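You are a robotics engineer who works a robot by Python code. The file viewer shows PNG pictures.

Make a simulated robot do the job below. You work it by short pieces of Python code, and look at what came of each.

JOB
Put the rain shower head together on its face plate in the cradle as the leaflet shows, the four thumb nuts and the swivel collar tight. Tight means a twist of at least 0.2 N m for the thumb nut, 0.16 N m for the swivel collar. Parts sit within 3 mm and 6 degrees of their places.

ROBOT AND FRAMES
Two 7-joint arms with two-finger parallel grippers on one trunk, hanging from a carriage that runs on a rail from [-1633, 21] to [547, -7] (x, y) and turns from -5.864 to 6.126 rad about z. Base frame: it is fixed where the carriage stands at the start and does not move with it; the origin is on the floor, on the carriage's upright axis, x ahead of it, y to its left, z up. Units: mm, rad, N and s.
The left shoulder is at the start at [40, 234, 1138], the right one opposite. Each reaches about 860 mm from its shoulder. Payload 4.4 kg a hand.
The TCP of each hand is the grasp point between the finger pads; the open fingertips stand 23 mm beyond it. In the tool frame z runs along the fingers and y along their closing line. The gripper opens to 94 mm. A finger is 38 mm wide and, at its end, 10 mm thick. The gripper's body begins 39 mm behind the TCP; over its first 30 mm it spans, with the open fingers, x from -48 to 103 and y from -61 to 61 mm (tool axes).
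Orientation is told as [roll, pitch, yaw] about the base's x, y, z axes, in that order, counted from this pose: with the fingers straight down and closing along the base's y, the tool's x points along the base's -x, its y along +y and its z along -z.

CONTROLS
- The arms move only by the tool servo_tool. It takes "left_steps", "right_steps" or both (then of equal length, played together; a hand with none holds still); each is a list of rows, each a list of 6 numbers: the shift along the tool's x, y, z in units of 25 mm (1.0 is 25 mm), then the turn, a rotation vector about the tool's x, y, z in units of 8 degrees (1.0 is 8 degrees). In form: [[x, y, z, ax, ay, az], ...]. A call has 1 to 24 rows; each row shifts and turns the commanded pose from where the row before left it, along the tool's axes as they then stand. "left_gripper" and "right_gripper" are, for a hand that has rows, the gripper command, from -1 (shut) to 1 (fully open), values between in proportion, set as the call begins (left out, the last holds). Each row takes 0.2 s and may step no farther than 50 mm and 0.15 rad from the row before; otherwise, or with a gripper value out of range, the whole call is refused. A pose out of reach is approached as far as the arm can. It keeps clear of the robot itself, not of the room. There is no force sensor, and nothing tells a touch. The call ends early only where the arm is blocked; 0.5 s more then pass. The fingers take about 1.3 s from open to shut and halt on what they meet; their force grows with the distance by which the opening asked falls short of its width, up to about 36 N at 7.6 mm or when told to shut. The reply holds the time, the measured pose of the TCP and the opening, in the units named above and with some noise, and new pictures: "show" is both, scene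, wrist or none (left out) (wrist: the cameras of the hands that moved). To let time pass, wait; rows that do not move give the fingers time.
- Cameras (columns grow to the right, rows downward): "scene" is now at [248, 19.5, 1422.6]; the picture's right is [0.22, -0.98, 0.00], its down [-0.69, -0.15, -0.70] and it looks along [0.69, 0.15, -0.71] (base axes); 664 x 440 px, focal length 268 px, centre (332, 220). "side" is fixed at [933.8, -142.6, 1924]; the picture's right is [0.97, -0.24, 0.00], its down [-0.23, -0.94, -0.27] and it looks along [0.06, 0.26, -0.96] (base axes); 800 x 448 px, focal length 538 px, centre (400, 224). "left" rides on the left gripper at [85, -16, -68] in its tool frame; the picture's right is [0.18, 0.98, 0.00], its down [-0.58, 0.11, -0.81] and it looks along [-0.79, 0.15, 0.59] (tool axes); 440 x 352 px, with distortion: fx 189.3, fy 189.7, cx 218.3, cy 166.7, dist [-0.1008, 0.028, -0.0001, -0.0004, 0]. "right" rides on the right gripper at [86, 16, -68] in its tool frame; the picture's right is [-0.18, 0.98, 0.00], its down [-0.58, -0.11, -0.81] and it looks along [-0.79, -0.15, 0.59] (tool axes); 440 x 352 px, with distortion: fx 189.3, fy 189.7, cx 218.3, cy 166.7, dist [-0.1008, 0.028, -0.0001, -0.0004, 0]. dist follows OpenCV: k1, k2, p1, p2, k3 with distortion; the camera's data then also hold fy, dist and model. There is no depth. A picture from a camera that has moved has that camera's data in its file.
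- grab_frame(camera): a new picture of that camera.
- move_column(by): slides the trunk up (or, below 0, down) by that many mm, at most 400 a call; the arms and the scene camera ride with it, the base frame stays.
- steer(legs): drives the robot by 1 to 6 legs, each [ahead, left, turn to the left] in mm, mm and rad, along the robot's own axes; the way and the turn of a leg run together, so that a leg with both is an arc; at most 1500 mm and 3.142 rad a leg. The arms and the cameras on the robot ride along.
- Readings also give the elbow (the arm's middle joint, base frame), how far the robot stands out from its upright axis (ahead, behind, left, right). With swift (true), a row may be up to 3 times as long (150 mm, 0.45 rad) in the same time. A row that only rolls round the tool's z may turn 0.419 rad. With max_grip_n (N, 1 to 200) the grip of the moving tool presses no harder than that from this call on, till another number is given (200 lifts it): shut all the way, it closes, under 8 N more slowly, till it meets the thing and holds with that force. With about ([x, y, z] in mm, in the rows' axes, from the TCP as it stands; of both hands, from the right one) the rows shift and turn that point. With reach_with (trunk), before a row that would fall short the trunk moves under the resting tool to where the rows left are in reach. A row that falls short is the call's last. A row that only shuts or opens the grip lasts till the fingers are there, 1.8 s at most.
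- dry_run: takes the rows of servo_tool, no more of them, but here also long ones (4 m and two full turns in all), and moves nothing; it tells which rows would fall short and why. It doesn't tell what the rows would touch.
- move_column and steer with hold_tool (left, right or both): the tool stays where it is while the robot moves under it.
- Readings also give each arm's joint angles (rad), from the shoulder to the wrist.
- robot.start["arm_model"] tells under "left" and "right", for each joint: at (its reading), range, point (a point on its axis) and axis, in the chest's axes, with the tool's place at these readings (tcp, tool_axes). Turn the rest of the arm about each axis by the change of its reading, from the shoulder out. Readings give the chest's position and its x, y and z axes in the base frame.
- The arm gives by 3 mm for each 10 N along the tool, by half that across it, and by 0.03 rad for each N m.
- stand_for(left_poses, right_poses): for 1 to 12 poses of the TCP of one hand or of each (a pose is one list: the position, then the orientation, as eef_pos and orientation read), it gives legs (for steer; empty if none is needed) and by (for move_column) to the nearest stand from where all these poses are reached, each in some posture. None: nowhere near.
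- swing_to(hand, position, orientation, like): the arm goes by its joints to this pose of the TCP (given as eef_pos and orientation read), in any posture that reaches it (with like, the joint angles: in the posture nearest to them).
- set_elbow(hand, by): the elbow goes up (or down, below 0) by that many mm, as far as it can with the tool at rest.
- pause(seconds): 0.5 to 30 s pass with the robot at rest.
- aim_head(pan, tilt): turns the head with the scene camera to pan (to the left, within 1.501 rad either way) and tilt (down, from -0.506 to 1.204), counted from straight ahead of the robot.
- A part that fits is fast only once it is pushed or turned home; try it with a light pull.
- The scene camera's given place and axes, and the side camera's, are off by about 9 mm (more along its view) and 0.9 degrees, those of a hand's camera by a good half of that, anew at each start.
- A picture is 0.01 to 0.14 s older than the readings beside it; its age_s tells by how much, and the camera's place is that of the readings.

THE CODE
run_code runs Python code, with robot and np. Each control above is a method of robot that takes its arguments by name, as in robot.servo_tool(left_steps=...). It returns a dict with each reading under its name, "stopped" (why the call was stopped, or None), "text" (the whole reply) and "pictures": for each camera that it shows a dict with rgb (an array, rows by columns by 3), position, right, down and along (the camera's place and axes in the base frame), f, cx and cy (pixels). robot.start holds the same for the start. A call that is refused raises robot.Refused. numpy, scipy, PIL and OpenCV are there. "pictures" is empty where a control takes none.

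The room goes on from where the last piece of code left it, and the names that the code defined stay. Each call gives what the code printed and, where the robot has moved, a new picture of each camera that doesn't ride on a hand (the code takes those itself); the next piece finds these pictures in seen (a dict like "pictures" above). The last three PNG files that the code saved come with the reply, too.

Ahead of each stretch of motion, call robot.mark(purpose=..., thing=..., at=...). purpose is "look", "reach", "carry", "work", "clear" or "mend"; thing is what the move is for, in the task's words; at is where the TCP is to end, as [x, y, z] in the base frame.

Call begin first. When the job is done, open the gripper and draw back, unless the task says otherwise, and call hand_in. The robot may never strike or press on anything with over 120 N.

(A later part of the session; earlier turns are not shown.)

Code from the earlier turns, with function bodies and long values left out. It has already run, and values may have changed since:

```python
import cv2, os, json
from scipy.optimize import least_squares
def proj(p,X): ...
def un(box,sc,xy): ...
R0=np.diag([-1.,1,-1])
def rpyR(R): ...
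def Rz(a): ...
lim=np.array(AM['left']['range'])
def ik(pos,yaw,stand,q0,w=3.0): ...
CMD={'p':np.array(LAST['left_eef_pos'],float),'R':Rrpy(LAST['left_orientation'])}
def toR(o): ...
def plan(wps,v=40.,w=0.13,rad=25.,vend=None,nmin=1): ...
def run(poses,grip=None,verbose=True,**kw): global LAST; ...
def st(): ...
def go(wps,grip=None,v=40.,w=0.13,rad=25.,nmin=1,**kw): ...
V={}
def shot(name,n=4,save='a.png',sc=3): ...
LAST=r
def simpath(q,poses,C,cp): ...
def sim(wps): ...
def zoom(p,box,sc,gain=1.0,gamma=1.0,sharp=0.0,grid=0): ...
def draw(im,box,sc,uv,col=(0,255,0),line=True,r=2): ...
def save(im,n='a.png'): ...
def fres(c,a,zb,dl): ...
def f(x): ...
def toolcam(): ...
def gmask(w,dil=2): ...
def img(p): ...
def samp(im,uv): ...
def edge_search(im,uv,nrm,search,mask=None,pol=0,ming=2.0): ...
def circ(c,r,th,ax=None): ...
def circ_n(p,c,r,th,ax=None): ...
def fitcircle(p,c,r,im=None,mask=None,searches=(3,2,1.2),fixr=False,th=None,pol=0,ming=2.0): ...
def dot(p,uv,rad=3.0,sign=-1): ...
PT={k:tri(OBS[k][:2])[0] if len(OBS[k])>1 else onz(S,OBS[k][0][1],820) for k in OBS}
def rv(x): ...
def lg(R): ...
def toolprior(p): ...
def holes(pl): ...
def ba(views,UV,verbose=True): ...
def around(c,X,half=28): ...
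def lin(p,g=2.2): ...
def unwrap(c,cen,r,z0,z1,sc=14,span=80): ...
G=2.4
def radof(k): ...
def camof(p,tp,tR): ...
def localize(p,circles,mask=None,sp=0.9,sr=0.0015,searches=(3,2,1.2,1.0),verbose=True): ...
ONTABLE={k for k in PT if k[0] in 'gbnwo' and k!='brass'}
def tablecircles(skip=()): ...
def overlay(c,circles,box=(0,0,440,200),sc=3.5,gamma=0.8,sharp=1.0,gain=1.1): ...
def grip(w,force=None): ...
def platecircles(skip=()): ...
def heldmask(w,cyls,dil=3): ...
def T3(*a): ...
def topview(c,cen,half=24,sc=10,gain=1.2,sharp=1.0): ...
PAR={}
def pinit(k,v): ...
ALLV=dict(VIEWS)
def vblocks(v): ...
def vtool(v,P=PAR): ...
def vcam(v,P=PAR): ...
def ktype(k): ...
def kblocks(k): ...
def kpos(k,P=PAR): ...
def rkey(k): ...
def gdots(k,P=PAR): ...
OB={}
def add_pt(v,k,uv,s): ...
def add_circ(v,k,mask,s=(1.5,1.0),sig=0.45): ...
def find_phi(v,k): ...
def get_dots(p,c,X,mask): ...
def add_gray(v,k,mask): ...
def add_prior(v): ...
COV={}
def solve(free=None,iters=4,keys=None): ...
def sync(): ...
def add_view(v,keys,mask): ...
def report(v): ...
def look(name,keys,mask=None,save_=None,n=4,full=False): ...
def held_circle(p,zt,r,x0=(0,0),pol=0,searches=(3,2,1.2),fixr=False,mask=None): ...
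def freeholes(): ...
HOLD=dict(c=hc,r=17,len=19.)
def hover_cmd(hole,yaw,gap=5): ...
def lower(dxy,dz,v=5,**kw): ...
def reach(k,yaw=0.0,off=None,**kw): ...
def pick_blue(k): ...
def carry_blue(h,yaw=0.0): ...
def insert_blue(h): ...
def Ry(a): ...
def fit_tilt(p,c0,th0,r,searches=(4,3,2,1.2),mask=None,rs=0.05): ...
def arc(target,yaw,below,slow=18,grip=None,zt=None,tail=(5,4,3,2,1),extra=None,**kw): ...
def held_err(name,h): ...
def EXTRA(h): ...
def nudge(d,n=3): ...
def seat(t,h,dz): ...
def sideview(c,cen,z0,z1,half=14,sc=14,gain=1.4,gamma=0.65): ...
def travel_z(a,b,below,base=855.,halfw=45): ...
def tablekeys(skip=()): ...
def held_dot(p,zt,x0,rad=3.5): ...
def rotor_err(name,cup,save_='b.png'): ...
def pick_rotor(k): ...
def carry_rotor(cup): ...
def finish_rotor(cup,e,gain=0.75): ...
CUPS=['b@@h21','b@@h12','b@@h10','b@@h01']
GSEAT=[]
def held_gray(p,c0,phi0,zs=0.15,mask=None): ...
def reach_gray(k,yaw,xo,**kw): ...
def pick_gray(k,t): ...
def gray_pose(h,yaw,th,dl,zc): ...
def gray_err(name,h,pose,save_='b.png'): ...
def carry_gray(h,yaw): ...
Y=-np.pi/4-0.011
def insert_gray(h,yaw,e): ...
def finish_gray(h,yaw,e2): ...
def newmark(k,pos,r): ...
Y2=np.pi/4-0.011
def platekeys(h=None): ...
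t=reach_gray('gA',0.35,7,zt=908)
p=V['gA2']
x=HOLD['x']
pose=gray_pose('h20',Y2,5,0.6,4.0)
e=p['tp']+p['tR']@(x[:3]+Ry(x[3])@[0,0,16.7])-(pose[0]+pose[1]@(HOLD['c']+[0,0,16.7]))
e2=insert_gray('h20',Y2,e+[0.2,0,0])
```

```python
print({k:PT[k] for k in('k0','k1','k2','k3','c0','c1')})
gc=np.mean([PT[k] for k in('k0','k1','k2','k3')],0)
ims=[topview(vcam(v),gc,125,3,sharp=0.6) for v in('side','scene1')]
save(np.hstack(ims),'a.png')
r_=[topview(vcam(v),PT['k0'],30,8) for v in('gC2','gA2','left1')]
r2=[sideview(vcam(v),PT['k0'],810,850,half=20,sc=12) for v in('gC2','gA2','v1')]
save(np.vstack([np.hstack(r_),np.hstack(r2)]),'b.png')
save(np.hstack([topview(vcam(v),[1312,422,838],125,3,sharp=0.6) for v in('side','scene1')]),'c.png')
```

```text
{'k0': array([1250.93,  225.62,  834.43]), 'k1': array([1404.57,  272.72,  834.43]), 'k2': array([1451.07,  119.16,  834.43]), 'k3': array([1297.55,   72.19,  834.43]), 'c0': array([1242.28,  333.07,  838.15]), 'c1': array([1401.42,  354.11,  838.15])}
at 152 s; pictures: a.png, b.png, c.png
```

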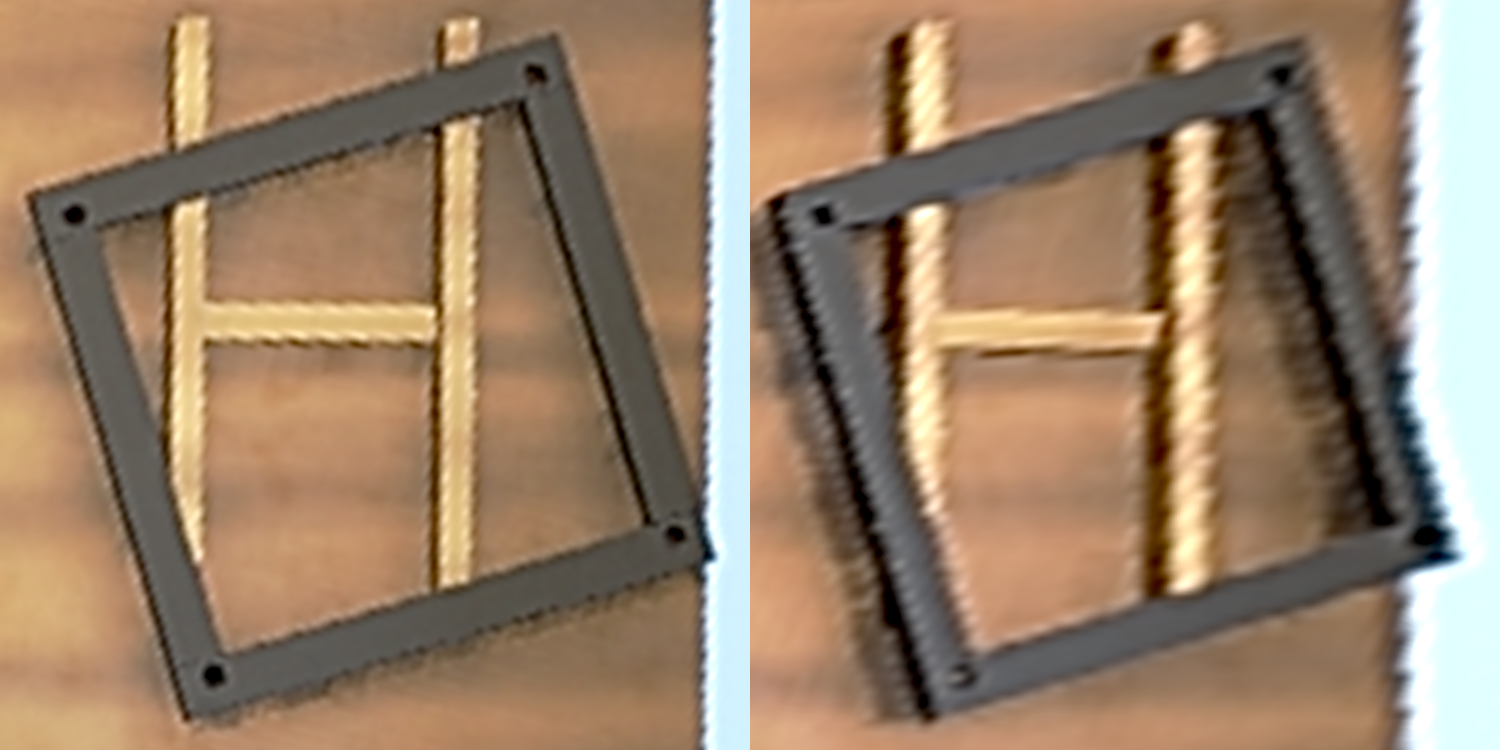

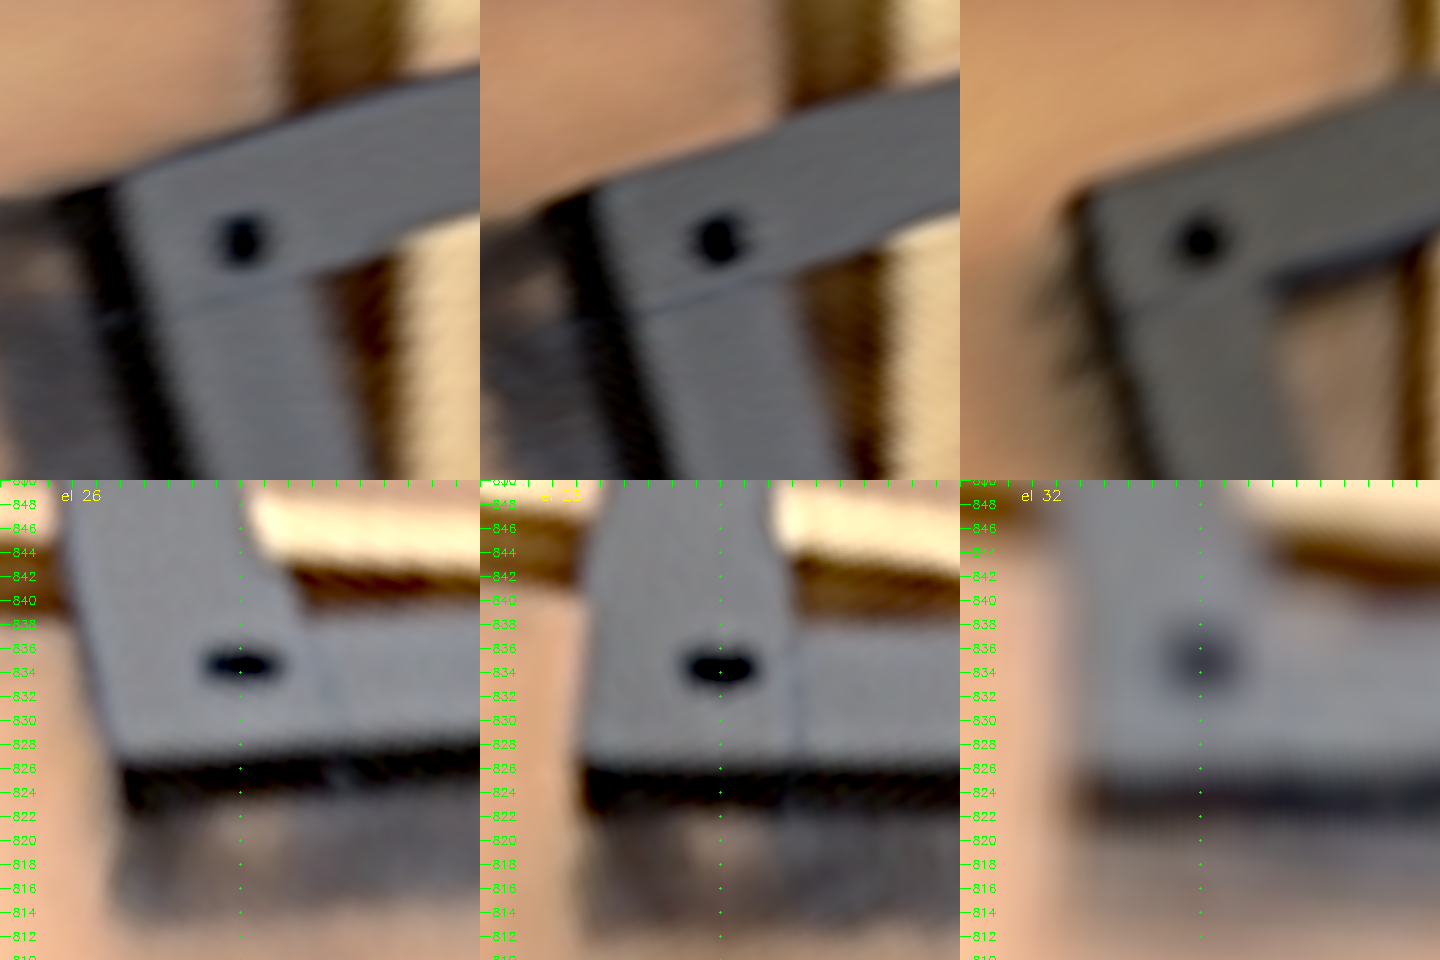

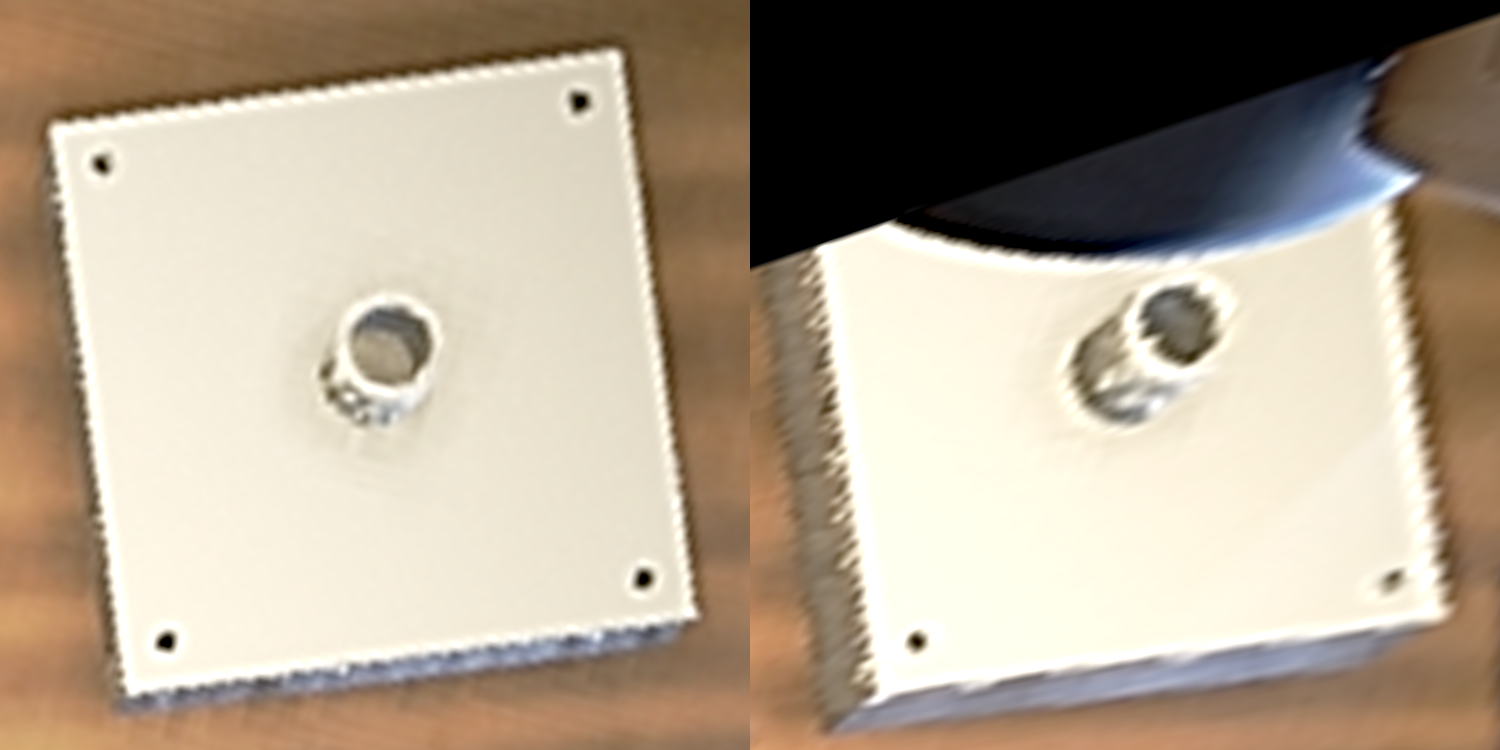

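```python
def simstand(st_,q0,seq,p0,y0):
    C=Rz(st_[3]); cp=np.array(st_[:3],float); q=np.array(q0,float); p0=np.array(p0,float)
    q,e,el=ik(p0,y0,st_,q); print('start',q,round(e,1))
    for p1,y1 in seq:
        p1=np.array(p1,float); ps=[(p0+(p1-p0)*t,toR(y0+(y1-y0)*t)) for t in np.linspace(0,1,14)[1:]]
        qq,el=simpath(q,ps,C,cp); q=qq[-1]; p0,y0=p1,y1
        print(p1,y1,'q',q,'elb',el[-1].round(),'maxy',el[:,1].max().round(),'margin',np.minimum(qq-lim[:,0],lim[:,1]-qq).min(0))
seq=[((1342,83,853),0.3),((1034,114,905),0),((1034,114,872),0),((1312,422,865),0.14),((1070,196,920),0),((1070,196,885),0),((1042,73,845),0),((1149,115,900),0)]
for s_ in((546,-7,1220,-0.8),(546,-7,1230,-0.7)):
    print(s_); simstand(s_,LAST['left_joint angles'],seq,(1262,112,930),0.55)
```

```text
(546, -7, 1220, -0.8)
start [ 0.69  1.45 -0.96  1.59  1.47 -1.31  1.47] 0.0
[1342.   83.  853.] 0.3 q [ 0.8   1.13 -0.98  1.06  1.36 -1.31  0.97] elb [1077.  252. 1104.] maxy 338.0 margin [1.85 1.14 1.59 0.96 1.4  0.68 1.57]
[1034.  114.  905.] 0 q [ 0.47  1.7  -1.14  2.35  1.16 -1.03  1.6 ] elb [1012.  387. 1245.] maxy 387.0 margin [1.63 0.86 1.43 0.16 1.46 0.71 1.41]
[1034.  114.  872.] 0 q [ 0.44  1.64 -1.18  2.3   1.08 -1.    1.62] elb [1020.  381. 1223.] maxy 387.0 margin [1.59 0.87 1.39 0.16 1.71 0.98 1.38]
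[1312.  422.  865.] 0.14 q [ 0.53  1.53 -1.31  0.79  2.15 -1.02  0.03] elb [1031.  365. 1184.] maxy 397.0 margin [1.56 0.76 1.23 0.28 0.71 0.99 1.47]
[1070.  196.  920.] 0 q [ 0.38  1.93 -1.18  2.25  1.34 -0.76  1.3 ] elb [ 981.  399. 1322.] maxy 401.0 margin [1.53 0.63 1.23 0.27 0.74 1.07 1.71]
[1070.  196.  885.] 0 q [ 0.36  1.85 -1.22  2.2   1.25 -0.74  1.35] elb [ 995.  396. 1295.] maxy 399.0 margin [1.51 0.64 1.35 0.27 1.53 1.25 1.65]
[1042.   73.  845.] 0 q [ 0.42  1.48 -1.11  2.21  1.05 -1.1   1.64] elb [1035.  358. 1168.] maxy 395.0 margin [1.51 0.74 1.36 0.29 1.64 0.9  1.36]
[1149.  115.  900.] 0 q [ 0.51  1.61 -1.02  1.99  1.38 -1.09  1.23] elb [1025.  375. 1217.] maxy 375.0 margin [1.58 0.96 1.46 0.31 1.48 0.91 1.39]
(546, -7, 1230, -0.7)
start [ 0.81  1.27 -0.98  1.51  1.37 -1.41  1.44] 0.0
[1342.   83.  853.] 0.3 q [ 0.92  0.95 -1.03  0.93  1.29 -1.34  0.91] elb [1067.  239. 1097.] maxy 337.0 margin [1.97 1.32 1.54 0.89 1.5  0.6  1.59]
[1034.  114.  905.] 0 q [ 0.56  1.53 -1.12  2.29  1.16 -1.19  1.53] elb [ 994.  410. 1201.] maxy 410.0 margin [1.72 1.03 1.44 0.22 1.55 0.67 1.47]
[1034.  114.  872.] 0 q [ 0.52  1.48 -1.16  2.24  1.09 -1.14  1.54] elb [ 998.  403. 1183.] maxy 409.0 margin [1.68 1.04 1.41 0.23 1.71 0.82 1.46]
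[1312.  422.  865.] 0.14 q [ 0.63  1.37 -1.11  0.72  1.83 -1.14  0.09] elb [1015.  377. 1156.] maxy 428.0 margin [1.65 0.91 1.38 0.34 1.02 0.87 1.55]
[1070.  196.  920.] 0 q [ 0.5   1.76 -1.14  2.2   1.31 -0.97  1.26] elb [ 961.  437. 1274.] maxy 439.0 margin [1.64 0.79 1.38 0.31 1.01 0.94 1.74]
[1070.  196.  885.] 0 q [ 0.46  1.69 -1.18  2.15  1.24 -0.92  1.29] elb [ 972.  432. 1251.] maxy 437.0 margin [1.62 0.81 1.39 0.32 1.55 1.04 1.71]
[1042.   73.  845.] 0 q [ 0.53  1.32 -1.13  2.14  1.04 -1.22  1.56] elb [1012.  373. 1134.] maxy 429.0 margin [1.62 0.9  1.4  0.35 1.64 0.79 1.44]
[1149.  115.  900.] 0 q [ 0.64  1.43 -1.04  1.92  1.32 -1.24  1.2 ] elb [1010.  388. 1175.] maxy 388.0 margin [1.69 1.14 1.44 0.38 1.55 0.77 1.47]
at 152 s; pictures: none, as the robot has not moved
```

```python
robot.mark(purpose='reach',thing='gasket',at=[1342,83,853])
go([((CMD['p'][0],CMD['p'][1],905),None),((1140,235,945),0.6)],grip=36,rad=15)
b0=np.array(LAST['robot x, y, heading'])
r=robot.move_column(by=-152,hold_tool='left'); LAST=r; print(r['stopped']); st()
r=robot.steer(legs=[[75.4,59.4,-0.145]]); LAST=r; print(r['text'])
b1=np.array(r['robot x, y, heading']); Rb=Rz(b1[2]-b0[2])
CMD['p']=Rb@(CMD['p']-[b0[0],b0[1],0])+[b1[0],b1[1],0]; CMD['R']=Rb@CMD['R']; st()
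p=shot('k_0',sc=3.5); print(toolprior(p)[0])
```

```text
t 153.6 cmd [1140.  235.  945.] err [-0.2  0.3  0.1] rpy [0.003, 0.001, 0.601] rerr [2. 3. 1.] w 36.1 
   q [0.609, 1.203, -1.049, 1.286, 1.372, -1.114, 1.248] elb [890.4, 381.5, 1259.6] chest [447.3, -6.3, 1379.6]
None
t 156.5 cmd [1140.  235.  945.] err [-0.4  0.3 -0.1] rpy [0.005, 0.002, 0.604] rerr [3. 4. 4.] w 36.1 
   q [0.81, 1.407, -1.019, 1.548, 1.463, -1.37, 1.326] elb [883.4, 421.5, 1178.7] chest [447.6, -5.7, 1223.9]
time: 158.0
left_eef_pos: [1264.3, 132.1, 945.3]
left_orientation: [0.003, 0.001, 0.459]
left_grip_width: 36.1
left_joint angles: [0.808, 1.407, -1.019, 1.548, 1.461, -1.37, 1.326]
left_elbow: [1033.7, 356.1, 1174.5]
right_eef_pos: [895.2, -476.8, 1253.8]
right_orientation: [0.001, -0.001, -0.748]
right_grip_width: 94.0
right_joint angles: [1.682, 0.361, -1.185, 1.36, 1.588, -2.009, 1.023]
right_elbow: [603.0, -524.1, 1277.9]
trunk travel left (down, up): [-362.0, 408.0]
robot x, y, heading: [545.4, -8.9, -0.748]
stands out: [631.0, 94.0, 670.0, 421.0]
chest position: [544.5, -7.1, 1225.4]
chest axes: [[0.7333, -0.6799, 0.0004], [0.6799, 0.7333, 0.0005], [-0.0006, -0.0001, 1.0]]
head pan, tilt: [0.218, 0.789]
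t 158.0 cmd [1265.    130.25  945.  ] err [-0.7   1.85  0.3 ] rpy [0.003, 0.001, 0.459] rerr [ 2.  2. -0.] w 36.1 
   q [0.808, 1.407, -1.019, 1.548, 1.461, -1.37, 1.326] elb [1033.7, 356.1, 1174.5] chest [544.5, -7.1, 1225.4]
[1264.54  132.24  944.92]
at 158 s; pictures: scene, side, a.png
```

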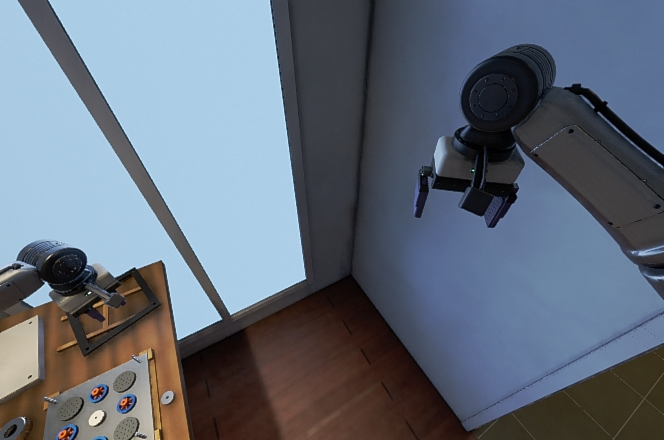

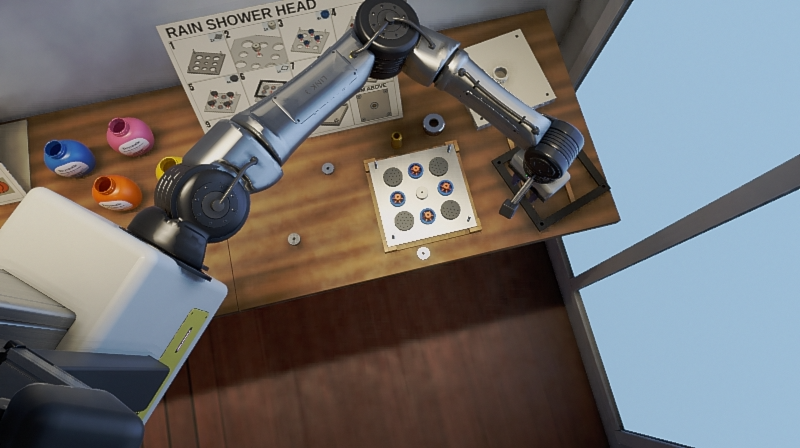

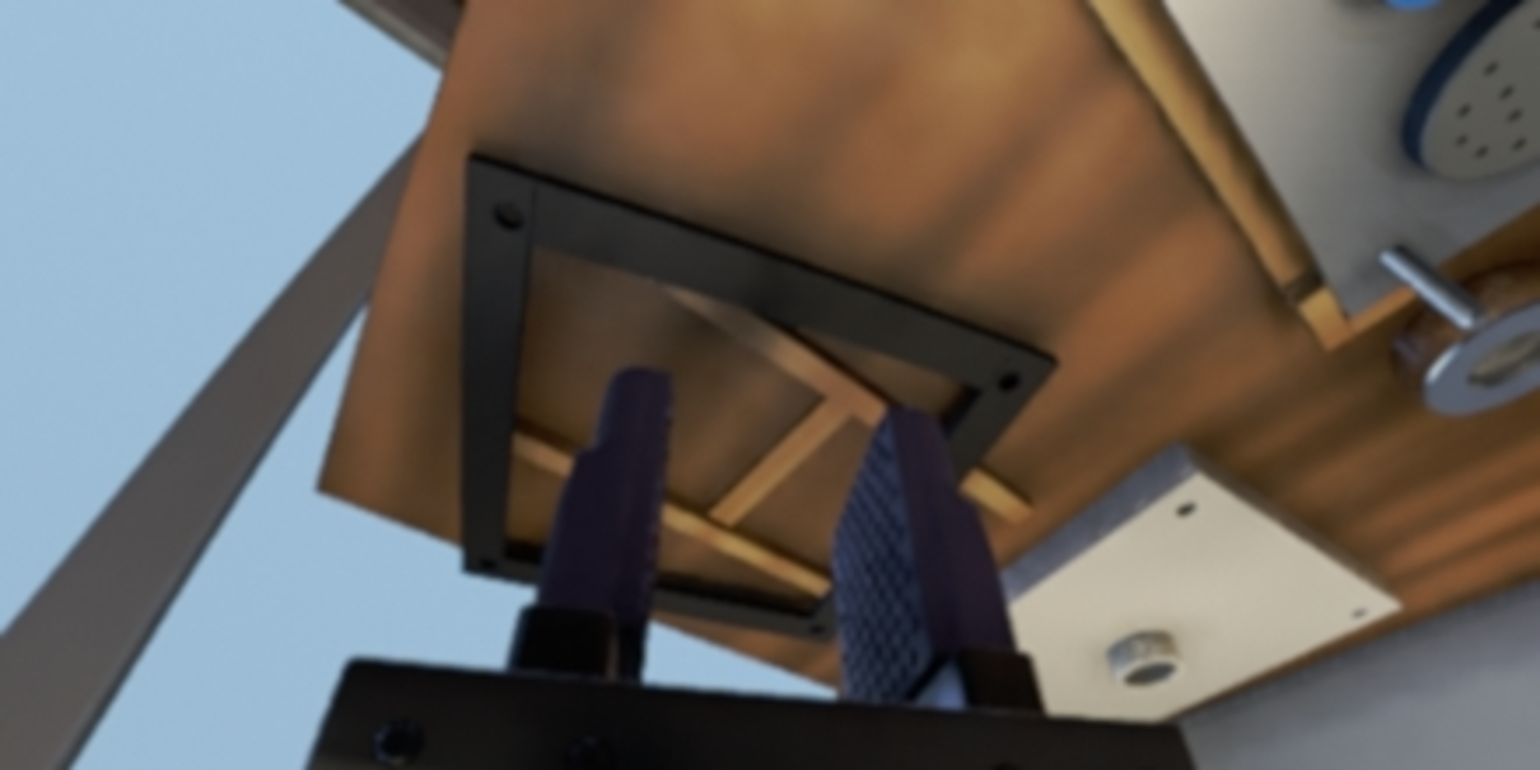

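```python
CMD['p']=CMD['p']+[-0.5,1.5,0]
def frame_edges(camloc,a,b,t,n=26):
    """silhouette samples of a square frame (top at z=0), in its own axes: rows [side,s,kind,zsel]"""
    out=[]
    for q in range(4):
        N=Rz(q*np.pi/2)@[1,0,0]; d=camloc@N
        for s in np.linspace(-0.93,0.93,n):
            out.append((q,s,0,1 if d>a else 0))
            if b: out.append((q,s,1,1 if d<b else 0))
    return np.array(out)
def frame_pts(E,a,b,t,ds=0):
    ang=E[:,0]*np.pi/2; h=np.where(E[:,2]==0,a,b); N=np.c_[np.cos(ang),np.sin(ang),0*ang]; T=np.c_[-np.sin(ang),np.cos(ang),0*ang]
    return N*h[:,None]+T*(E[:,1]*h+ds)[:,None]+np.c_[0*h,0*h,-t*E[:,3]], N*np.where(E[:,2]==0,1,-1)[:,None]
def body_edges(c,im,pos,R,dims,search,mask,pol,inside=None,n=26,Ef=None):
    E=frame_edges(R.T@(c['position']-pos),*dims,n=n)
    if Ef: E=Ef(E)
    X,N=frame_pts(E,*dims); W=pos+X@R.T; vis=((W-c['position'])@c['along'])>0.5*np.linalg.norm(W-c['position'],axis=1); E,X,N,W=E[vis],X[vis],N[vis],W[vis]
    uv=proj(c,W); tt=proj(c,pos+frame_pts(E,*dims,0.1)[0]@R.T)-uv; n_=np.c_[tt[:,1],-tt[:,0]]; n_/=np.linalg.norm(n_,axis=1)[:,None]
    n_*=np.sign(((proj(c,W+0.1*N@R.T)-uv)*n_).sum(1))[:,None]
    e,ok,g=edge_search(im,uv,n_,search,mask,pol,0.5)
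    if inside is not None: ok&=inside(samp(img(c),e-1.8*n_),samp(img(c),e+1.8*n_))
    return E[ok],e[ok],n_[ok],g[ok]
def dark_in(i,o): return (i.max(1)<95)&(o.max(1)>i.max(1)+22)
gc=np.mean([PT[k] for k in('k0','k1','k2','k3')],0)
pinit('gask',np.r_[gc,17.0]); pinit('gdim',[91.7,73,4])
def gpose(P): return P['gask'][:3],Rz(np.radians(P['gask'][3]))
def add_gask(v,s,mask=None):
    c=vcam(v); E,e,n_,g=body_edges(c,lin(ALLV[v],G),*gpose(PAR),PAR['gdim'],s,mask,1,dark_in)
    if len(E)<8: return 0
    pinit('bias_'+v,0.)
    def f(P):
        pos,R=gpose(P); return np.r_[(((proj(vcam(v,P),pos+frame_pts(E,*P['gdim'])[0]@R.T)-e)*n_).sum(1)-P['bias_'+v][0])/0.6,P['bias_'+v]/0.15]
    OB[(v,'gask')]=(vblocks(v)+['gask','gdim','bias_'+v],f); return len(E)
def reg(name,p): ALLV[name]=p; pinit('v_'+name,np.zeros(6)); add_prior(name)
p=V['k_0']; reg('k_0',p); p['mask']=gmask(p['w'])
add_gray('k_0','g@h20',p['mask']); add_circ('k_0','lC',p['mask'],(3,2,1))
for k,xy in dict(k3=(509,215),k0=(1008,381),c0=(1186,510)).items(): add_pt('k_0',k,dot(p,un((0,0),3.5,xy),4 if k!='k3' else 6),0.4)
newmark('c3',np.r_[1221.2,492.3,838],0); add_pt('k_0','c3',dot(p,un((0,0),3.5,(1358,613)),2.5),0.4)
for v in('side',): add_pt(v,'c3',dot(ALLV[v],proj(vcam(v),PT['c3'])[0],2.2),0.4)
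solve(iters=3)
for s in(3,1.5,1.0):
    print([add_gask(v,s,gmask(ALLV[v].get('w',94)) if v not in('side','scene1') else None) for v in('side','scene1','left1','v1','gC2','gA2','k_0')]); solve(iters=3)
print(PAR['gask'],COV['gask'],PAR['gdim'],COV['gdim'],{k:PAR[k] for k in PAR if k.startswith('bias')}); report('k_0')
def draw_frame(z,box,sc,c,pos,R,dims,col=(0,255,0),hr=3.75):
    s=np.linspace(-1,1,30)
    for h in dims[:2]:
        if not h: continue
        for q in range(4):
            W=pos+(np.c_[0*s+h,s*h,0*s]@Rz(q*np.pi/2).T)@R.T; ok=((W-c['position'])@c['along'])>0.45*np.linalg.norm(W-c['position'],axis=1)
            if ok.sum()>1: draw(z,box,sc,proj(c,W[ok]),col)
    for a in(-80,80):
        for b in(-80,80):
            W=pos+R@[a,b,0]
            if (W-c['position'])@c['along']>0.45*np.linalg.norm(W-c['position']): draw(z,box,sc,proj(c,circ(W,hr,np.linspace(0,6.283,30),R)),col)
box=(110,30,330,195); z=zoom(p,box,7,1.5,0.6,1.0); draw_frame(z,box,7,p['cam'],*gpose(PAR),PAR['gdim']); save(z)
o=fitcircle(p['cam'],gpose(PAR)[0]+gpose(PAR)[1]@[-80,-80,0],3.7,im=lin(p,G),searches=(2,1),ming=0.1); print(o['c']-gpose(PAR)[0]-gpose(PAR)[1]@[-80,-80,0],o['r'])
for v in('k_0','gA2','gC2'):
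    o=fitcircle(vcam(v),gpose(PAR)[0]+gpose(PAR)[1]@[-80,80,0],3.7,im=lin(V[v],G),searches=(2,1),ming=0.1); print(o['c']-gpose(PAR)[0]-gpose(PAR)[1]@[-80,80,0],o['r'])
```

```text
[201, 173, 169, 56, 80, 76, 115]
[186, 159, 167, 49, 75, 72, 113]
[180, 148, 139, 48, 71, 72, 113]
[1350.11  172.1   834.66   16.79] [0.51 0.31 0.47 0.08] [92.23 73.93  6.01] [0.17 0.15 0.23] {'bias_side': array([-0.01]), 'bias_scene1': array([-0.02]), 'bias_left1': array([-0.73]), 'bias_v1': array([-0.11]), 'bias_gC2': array([-0.03]), 'bias_gA2': array([0.13]), 'bias_k_0': array([-0.01])}
k_0 tool [1264.36  132.8   945.01] vs read [-0.18  0.55  0.09] [1.7 0.4 0.5] sd [0.3  0.35 0.29] true-cmd [-0.64  2.54  0.01] [ 3.8  2.  -0.1]
     prior:0.6 g@h20:0.3 lC:0.6 k3:0.1 k0:0.5 c0:0.1 c3:0.1 gask:0.3
[ 0.15 -0.26  0.  ] 4.121561791356686
[-0.06 -0.04  0.  ] 4.13232840385888
[-0.15 -0.03  0.  ] 4.082364635397655
[-0.21 -0.44  0.  ] 3.993454154860444
at 158 s; pictures: a.png
```

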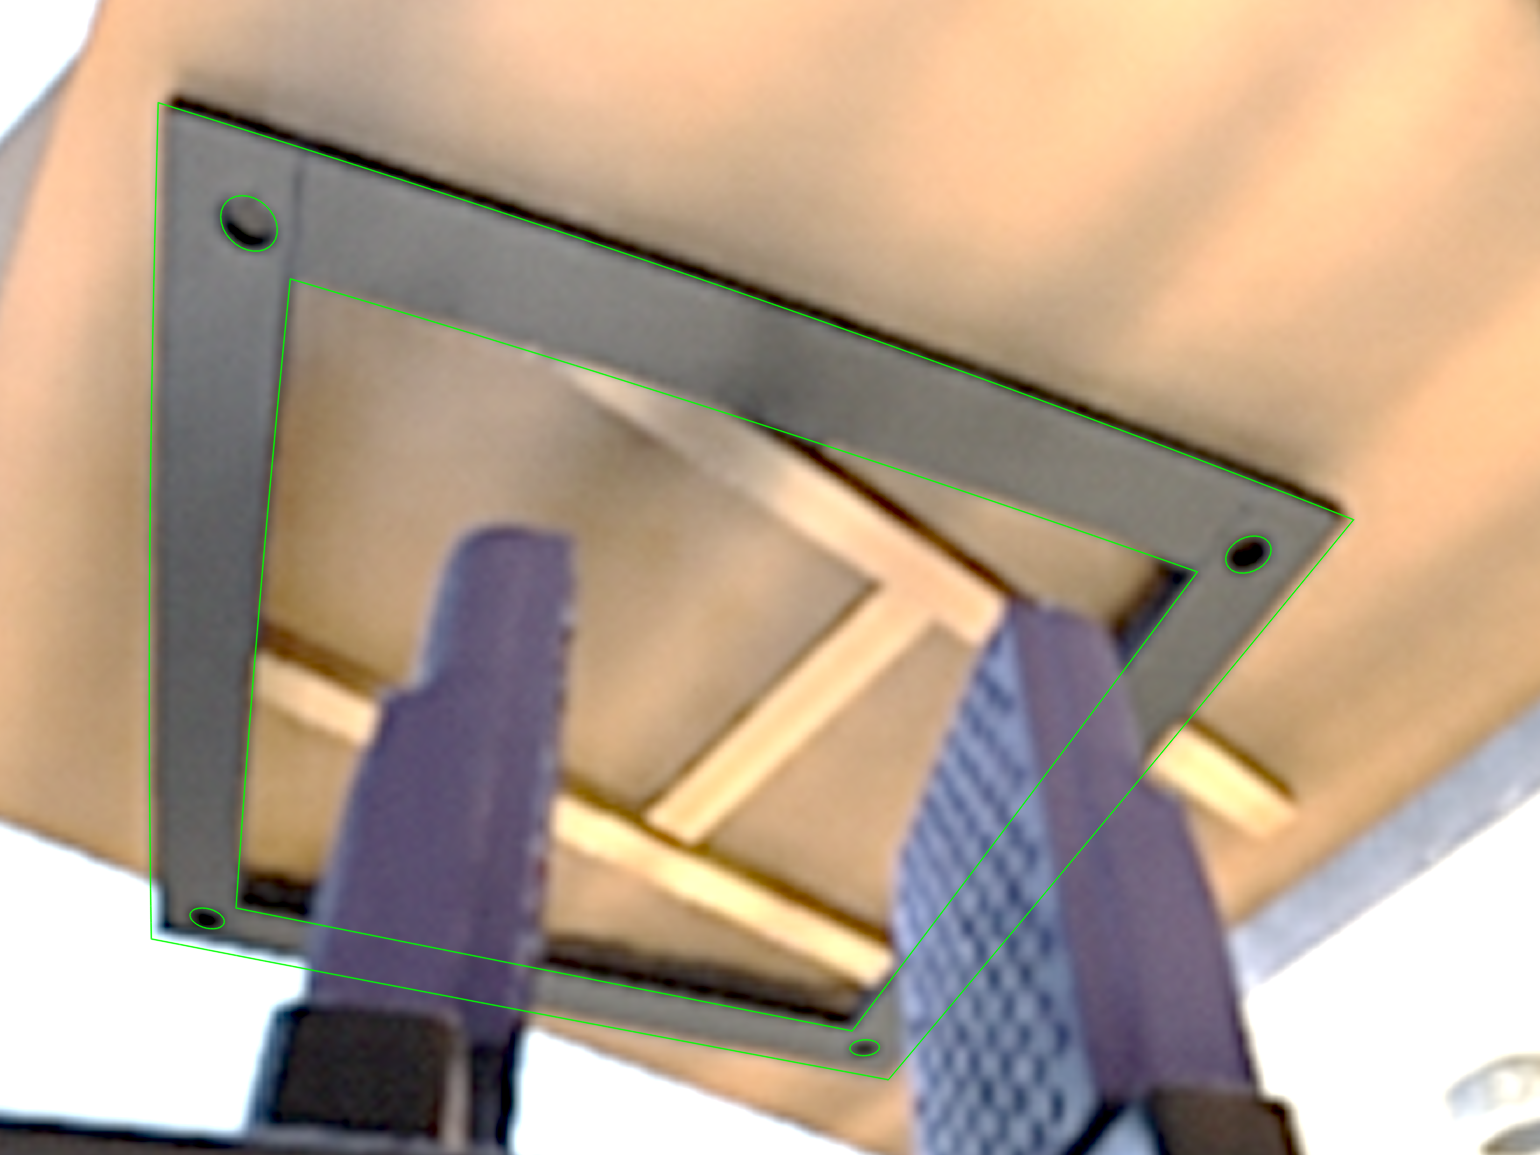

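```python
gp,gR=gpose(PAR); YG=np.radians(PAR['gask'][3]); tg=gp+gR@[-35,-83,0]; tg[2]=853.0; print(tg)
ps=plan([((tg[0],tg[1],885),YG),((tg[0],tg[1],tg[2]+15),YG)],rad=25)+[(tg+[0,0,z],toR(YG)) for z in(7,2,0)]
run([(q-[0,0.6,0],R) for q,R in ps])
def look_gask(name):
    p=shot(name,save=None); reg(name,p); p['mask']=gmask(p['w'])
    for s in(4,2,1):
        add_gask(name,s,p['mask']); solve(free=['v_'+name,'bias_'+name],keys=[k for k in OB if k[0]==name])
    report(name); gp,gR=gpose(PAR); print('gasket in tool',p['tR'].T@(gp-p['tp']),(1000*lg(p['tR'].T@gR@R0)).round(1))
    box=(0,0,440,215); z=zoom(p,box,3.5,1.5,0.6,1.0); draw_frame(z,box,3.5,p['cam'],gp,gR,PAR['gdim'],hr=4); save(z); return p
p=look_gask('k_1')
```

```text
[1340.58   82.53  853.  ]
t 159.8 cmd [1340.58   81.93  853.  ] err [-1.88  1.87 -1.1 ] rpy [0.007, 0.004, 0.296] rerr [6. 6. 3.] w 36.1 
   q [0.874, 1.033, -1.025, 0.988, 1.328, -1.335, 0.932] elb [1069.8, 246.7, 1101.0] chest [544.3, -7.2, 1225.4]
k_1 tool [1340.03   83.04  851.19] vs read [ 1.25  0.55 -0.41] [-0.8  0.5 -2.3] sd [0.14 0.18 0.32] true-cmd [-0.56  1.11 -1.81] [3.9 6.3 0.2]
     prior:1.0 gask:0.6
gasket in tool [-35.48  82.25  16.82] [ 5.5 -4.9  0.2]
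at 160 s; pictures: scene, side, a.png
```

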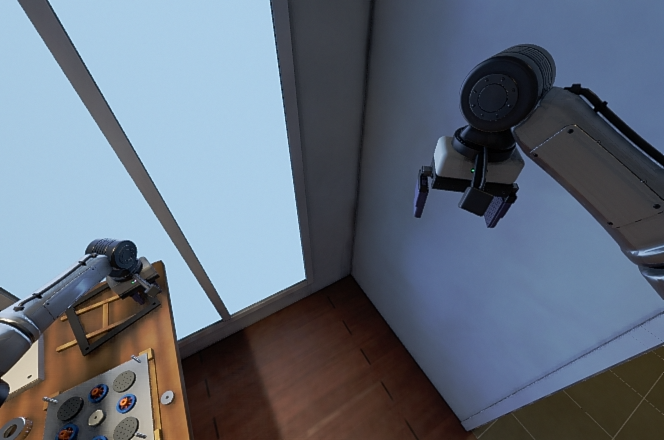

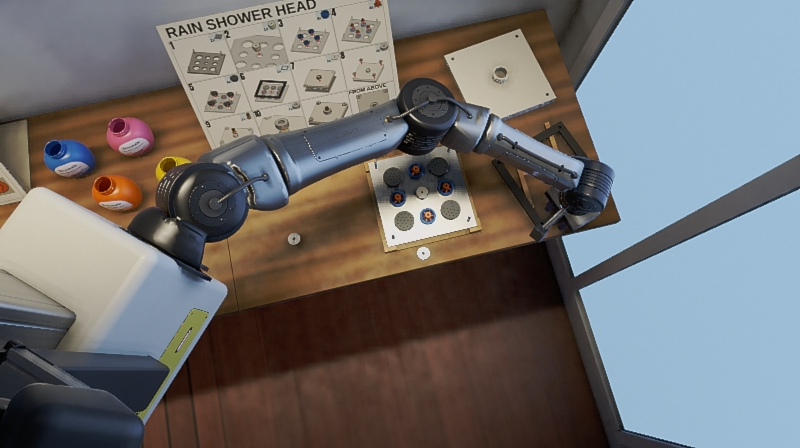

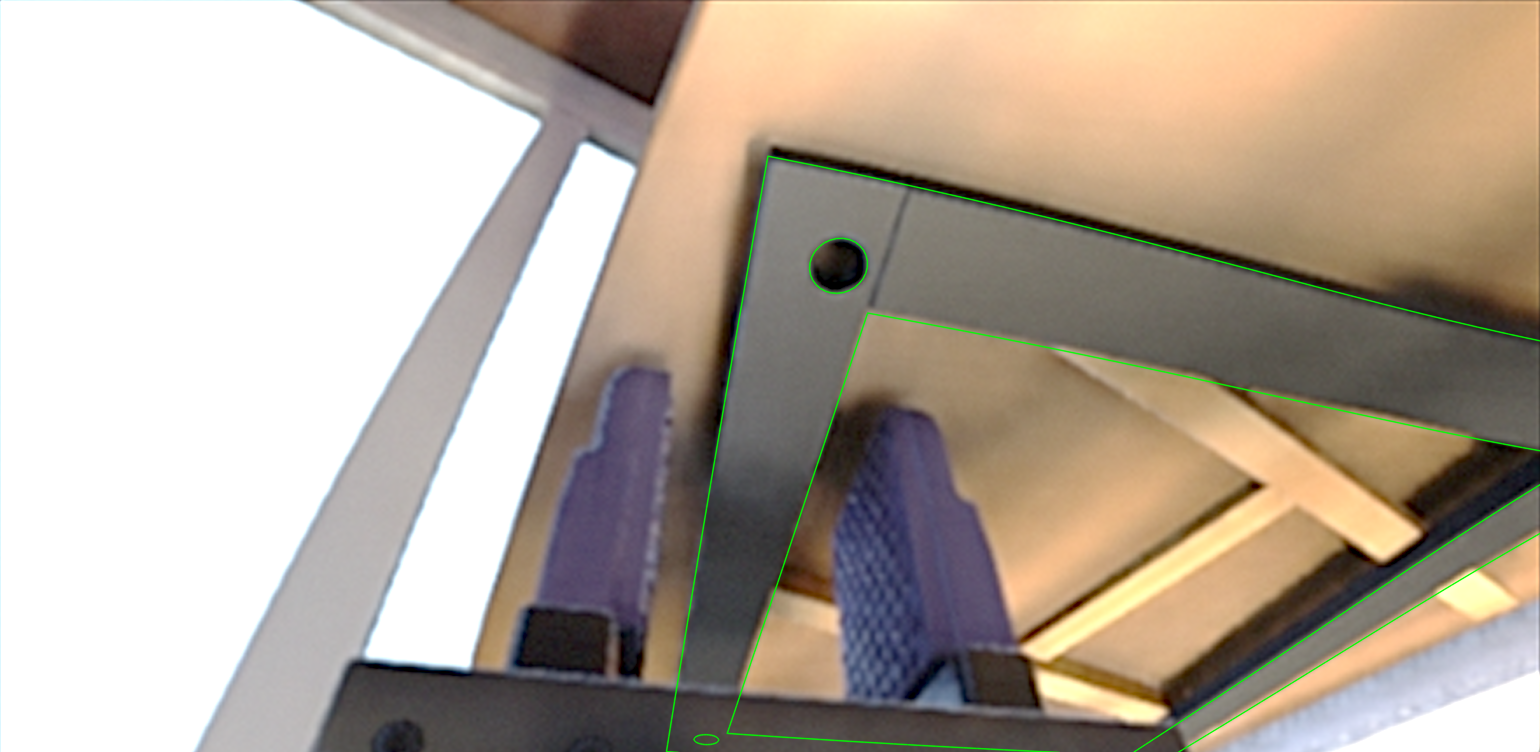

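```python
grip(0,200)
robot.mark(purpose='carry',thing='gasket',at=[1034,114,872])
a=CMD['p'].copy()
go([((a[0],a[1],895),None),((a[0]-45,a[1]+3,915),YG-0.05)],rad=18,v=25)
def held_frame(p,pos,R,dims,pol=1,inside=dark_in,searches=(5,3,1.5,1),mask=None,holes_r=4.05,Ef=None,prior=None):
    c=dict(p); c.update(toolcam()); im=lin(p,G); mask=gmask(p['w']) if mask is None else mask; x=np.r_[pos,0,0,0,0]; th=np.linspace(0,2*np.pi,24,endpoint=False)
    for s in searches:
        Rn=rv(x[3:6]/100)@R; E,e,n_,g=body_edges(c,im,x[:3],Rn,dims,s,mask,pol,inside,n=40,Ef=Ef); HH=[]
        if s<2:
            for a_ in(-80,80):
                for b_ in(-80,80):
                    W=x[:3]+Rn@[a_,b_,0]
                    if (W-c['position'])@c['along']<0.5*np.linalg.norm(W-c['position']): continue
                    uv,nn=circ_n(c,W,holes_r,th,Rn); ee,ok,gg=edge_search(im,uv,nn,1.5,mask,1,0.1)
                    if ok.sum()>14: HH.append((np.array([a_,b_,0.]),th[ok],ee[ok],nn[ok]))
        def f(x):
            Rn=rv(x[3:6]/100)@R; o=[(((proj(c,x[:3]+frame_pts(E,*dims)[0]@Rn.T)-e)*n_).sum(1)-x[6])/0.4,[x[6]/0.1],(x[:3]-pos)/3,x[3:6]/5]
            for h_,t_,ee,nn in HH:
                r_=((proj(c,circ(x[:3]+Rn@h_,holes_r,t_,Rn))-ee)*nn).sum(1); o.append((r_-r_.mean())/0.5)
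            if prior is not None: o.append(prior(x[:3],Rn))
            return np.concatenate(o)
        o=least_squares(f,x,loss='soft_l1',f_scale=0.7); x=o.x
    Rn=rv(x[3:6]/100)@R; sd_=np.sqrt(np.diag(np.linalg.inv(o.jac.T@o.jac)))
    print('  held frame',x[:3],'rot mrad',(1000*lg(Rn@R0.T)).round(1),'n',len(E),len(HH),'rms %.2f bias %.2f'%(0.4*np.sqrt(np.mean(o.fun**2)),x[6]),'sd',sd_[:3],(10*sd_[3:6]).round(1))
    return x[:3],Rn
p=shot('k_2',save=None)
HG=held_frame(p,np.array([-35.48,83,16.8]),R0,PAR['gdim'])
c=dict(p);c.update(toolcam()); box=(0,0,440,215); z=zoom(p,box,3.5,1.5,0.6,1.0); draw_frame(z,box,3.5,c,*HG,PAR['gdim'],hr=4); save(z)
```

```text
t 160.8 cmd [1340.58   81.93  853.  ] err [-1.98  1.67 -1.1 ] rpy [0.007, 0.004, 0.296] rerr [6. 6. 3.] w 17.4 
   q [0.874, 1.033, -1.025, 0.988, 1.326, -1.335, 0.932] elb [1069.8, 246.7, 1101.0] chest [544.3, -7.2, 1225.4]
t 162.4 cmd [1295.58   84.93  915.  ] err [-0.48 -0.23 -0.7 ] rpy [0.004, 0.007, 0.247] rerr [2. 8. 4.] w 17.4 
   q [0.841, 1.215, -0.99, 1.356, 1.367, -1.419, 1.08] elb [1059.5, 301.5, 1133.8] chest [544.2, -7.2, 1225.4]
  held frame [-35.68  83.57  17.89] rot mrad [-3.  -0.2 -6.6] n 132 1 rms 0.24 bias 0.31 sd [0.11 0.17 0.31] [2.8 2.1 1.2]
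at 162 s; pictures: scene, side, a.png
```

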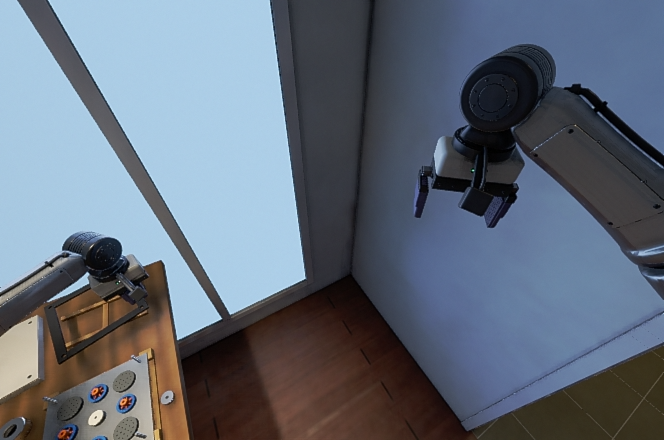

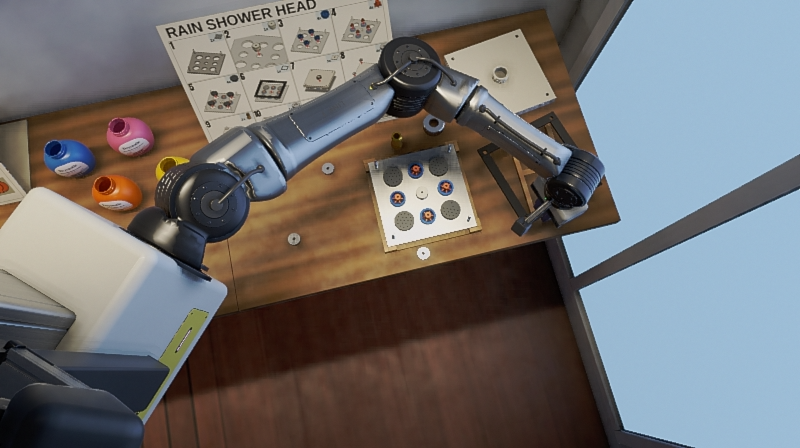

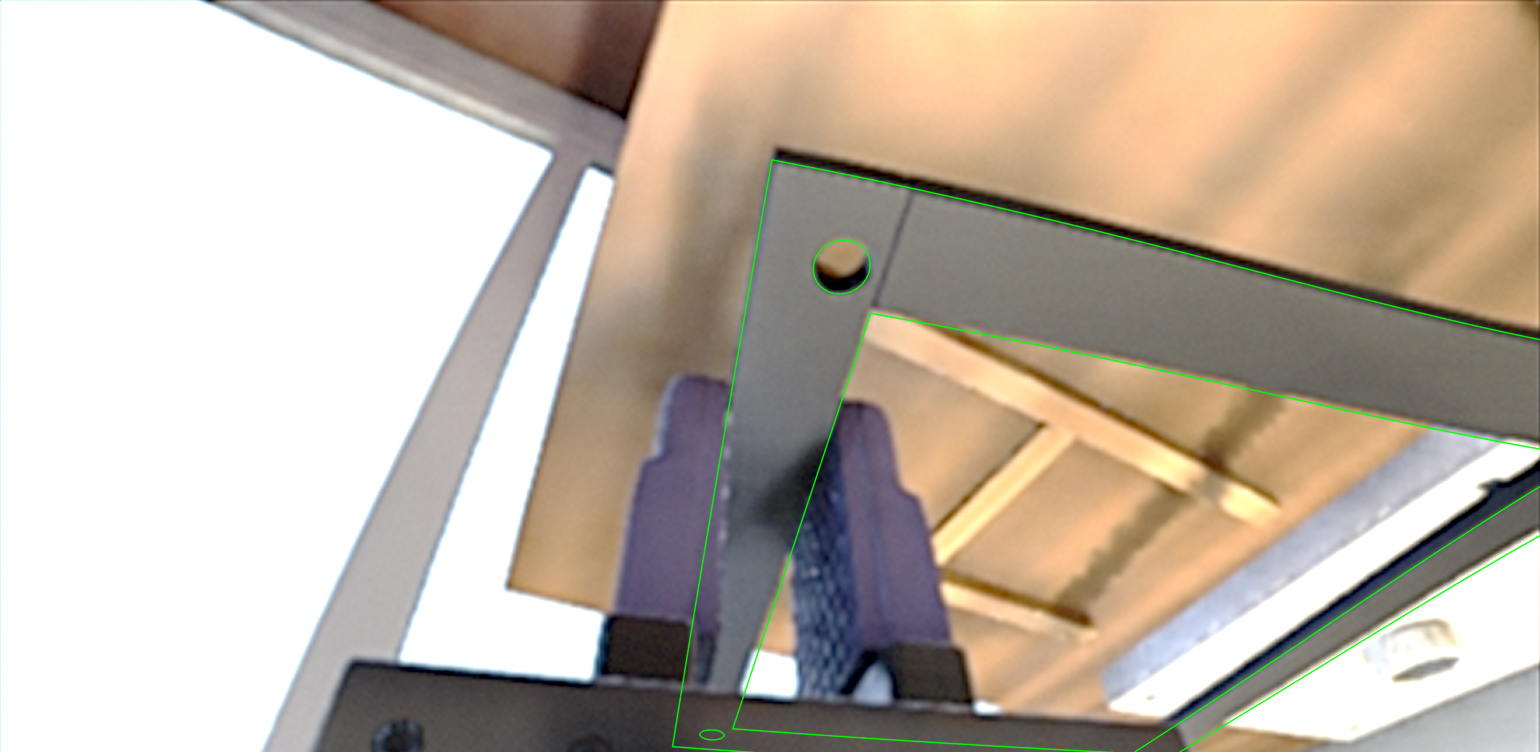

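```python
def gprior(pos,Rn): return np.r_[lg(Rn@R0.T)[2]/0.0015,((pos+Rn@[-35.5,-83,0])[1])/0.15]
HG=held_frame(V['k_2'],np.array([-35.48,83,16.8]),R0,PAR['gdim'],prior=gprior)
def plate_pose():
    pl=PAR['plate']; return pl[:3]+[-0.2,-0.15,0],Rz(pl[3]/100)
def tool_for(body,pos,R):
    Rt=R@body[1].T; return pos-Rt@body[0],Rt
pp,pR=plate_pose(); ZS=872.7
tp_,tR_=tool_for(HG,np.r_[pp[:2],ZS+4+5],pR); print(tp_,rpyR(tR_))
ROFF=np.array([0.002,0.004,0.002]); OFF_P=np.array([-0.3,0.5,-0.6])
Rc=rv(-ROFF)@tR_; q=tp_-OFF_P
run(plan([((q[0],q[1],917),Rc),(q+[0,0,9.5],Rc)],rad=15,v=32)+[(q+[0,0,z],Rc) for z in(4.5,1.5,0)])
def framemask(p,body,dims,dil=2):
    m=gmask(p['w'],0); c=toolcam()
    for q_ in range(4):
        for s0 in np.linspace(-dims[0],dims[0],13)[:-1]:
            X=np.array([[h,s,z] for h in(dims[0],dims[1]) for s in(s0,s0+dims[0]/6) for z in(0,-dims[2])])@Rz(q_*np.pi/2).T@body[1].T+body[0]
            if (((X-c['position'])@c['along'])>0.4*np.linalg.norm(X-c['position'],axis=1)).all(): cv2.fillConvexPoly(m,cv2.convexHull(np.round(proj(c,X)).astype(np.int32)),1)
    return cv2.dilate(m,np.ones((2*dil+1,2*dil+1),np.uint8))
def hole_errs(pos,R,t):
    pp,pR=plate_pose()
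    E=np.array([pos+R@[a,b,-t]-(np.r_[pp[:2],ZS]+pR@[a,b,0]) for a,b in((-80,-80),(80,-80),(80,80),(-80,80))]); print('  holes - stud tips (near right, far right, far left, near left)\n',E,'\n  mean',E.mean(0),'rot',(1000*lg(R@pR.T)).round(1)); return E
def gask_check(name):
    m=framemask({'w':LAST['left_grip_width']},HG,PAR['gdim']); p=look(name,platekeys(),m)
    H=held_frame(p,*HG,PAR['gdim'],prior=gprior,searches=(2,1.5,1)); pos=p['tp']+p['tR']@H[0]; R=p['tR']@H[1]; E=hole_errs(pos,R,5)
    box=(120,0,440,215); z=zoom(p,box,5,1.3,0.65,1.0); draw_frame(z,box,5,p['cam'],pos,R,PAR['gdim'],hr=4); pp,pR=plate_pose()
    for a,b in((-80,-80),(80,-80),(80,80),(-80,80)): draw(z,box,5,proj(p['cam'],circ(np.r_[pp[:2],ZS]+pR@[a,b,0],3,np.linspace(0,6.283,30))),(255,0,0))
    save(z); return E,pos,R
E,pos,R=gask_check('k_3')
```

```text
held frame [-35.6   83.42  17.61] rot mrad [-0.7 -1.3 -5.6] n 132 1 rms 0.28 bias 0.32 sd [0.11 0.16 0.3 ] [2.7 2.1 1.2]
[1032.87  113.52  899.41] [-0.    0.   -0.02]
t 165.7 cmd [1033.17  113.02  900.01] err [-0.07 -0.22  1.19] rpy [0.0, 0.001, -0.016] rerr [3. 4. 2.] w 17.4 
   q [0.576, 1.607, -1.18, 2.314, 1.159, -1.117, 1.541] elb [1002.4, 399.6, 1218.2] chest [542.1, -6.4, 1224.8]
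k_3 tool [1032.74  113.69  900.09] vs read [-0.14  0.92 -0.24] [-1.7 -0.1 -2.1] sd [0.13 0.1  0.14] true-cmd [-0.42  0.68  0.08] [ 0.3  3.2 -1.1]
     prior:0.9 b@@h10:0.3 b@@h01:1.4 w@h11:0.3 nD:0.2 g@h00:0.4 g@h02:0.2 rB:0.4
  held frame [-35.76  83.46  17.86] rot mrad [-2.2 -1.4 -4.5] n 124 1 rms 0.34 bias 0.26 sd [0.11 0.19 0.34] [2.9 2.5 1.5]
  holes - stud tips (near right, far right, far left, near left)
 [[-0.02  0.41  4.25]
 [-0.03 -0.26  4.41]
 [ 0.64 -0.27  4.39]
 [ 0.65  0.4   4.23]] 
  mean [0.31 0.07 4.32] rot [-0.2 -1.  -4.2]
at 166 s; pictures: scene, side, a.png
```

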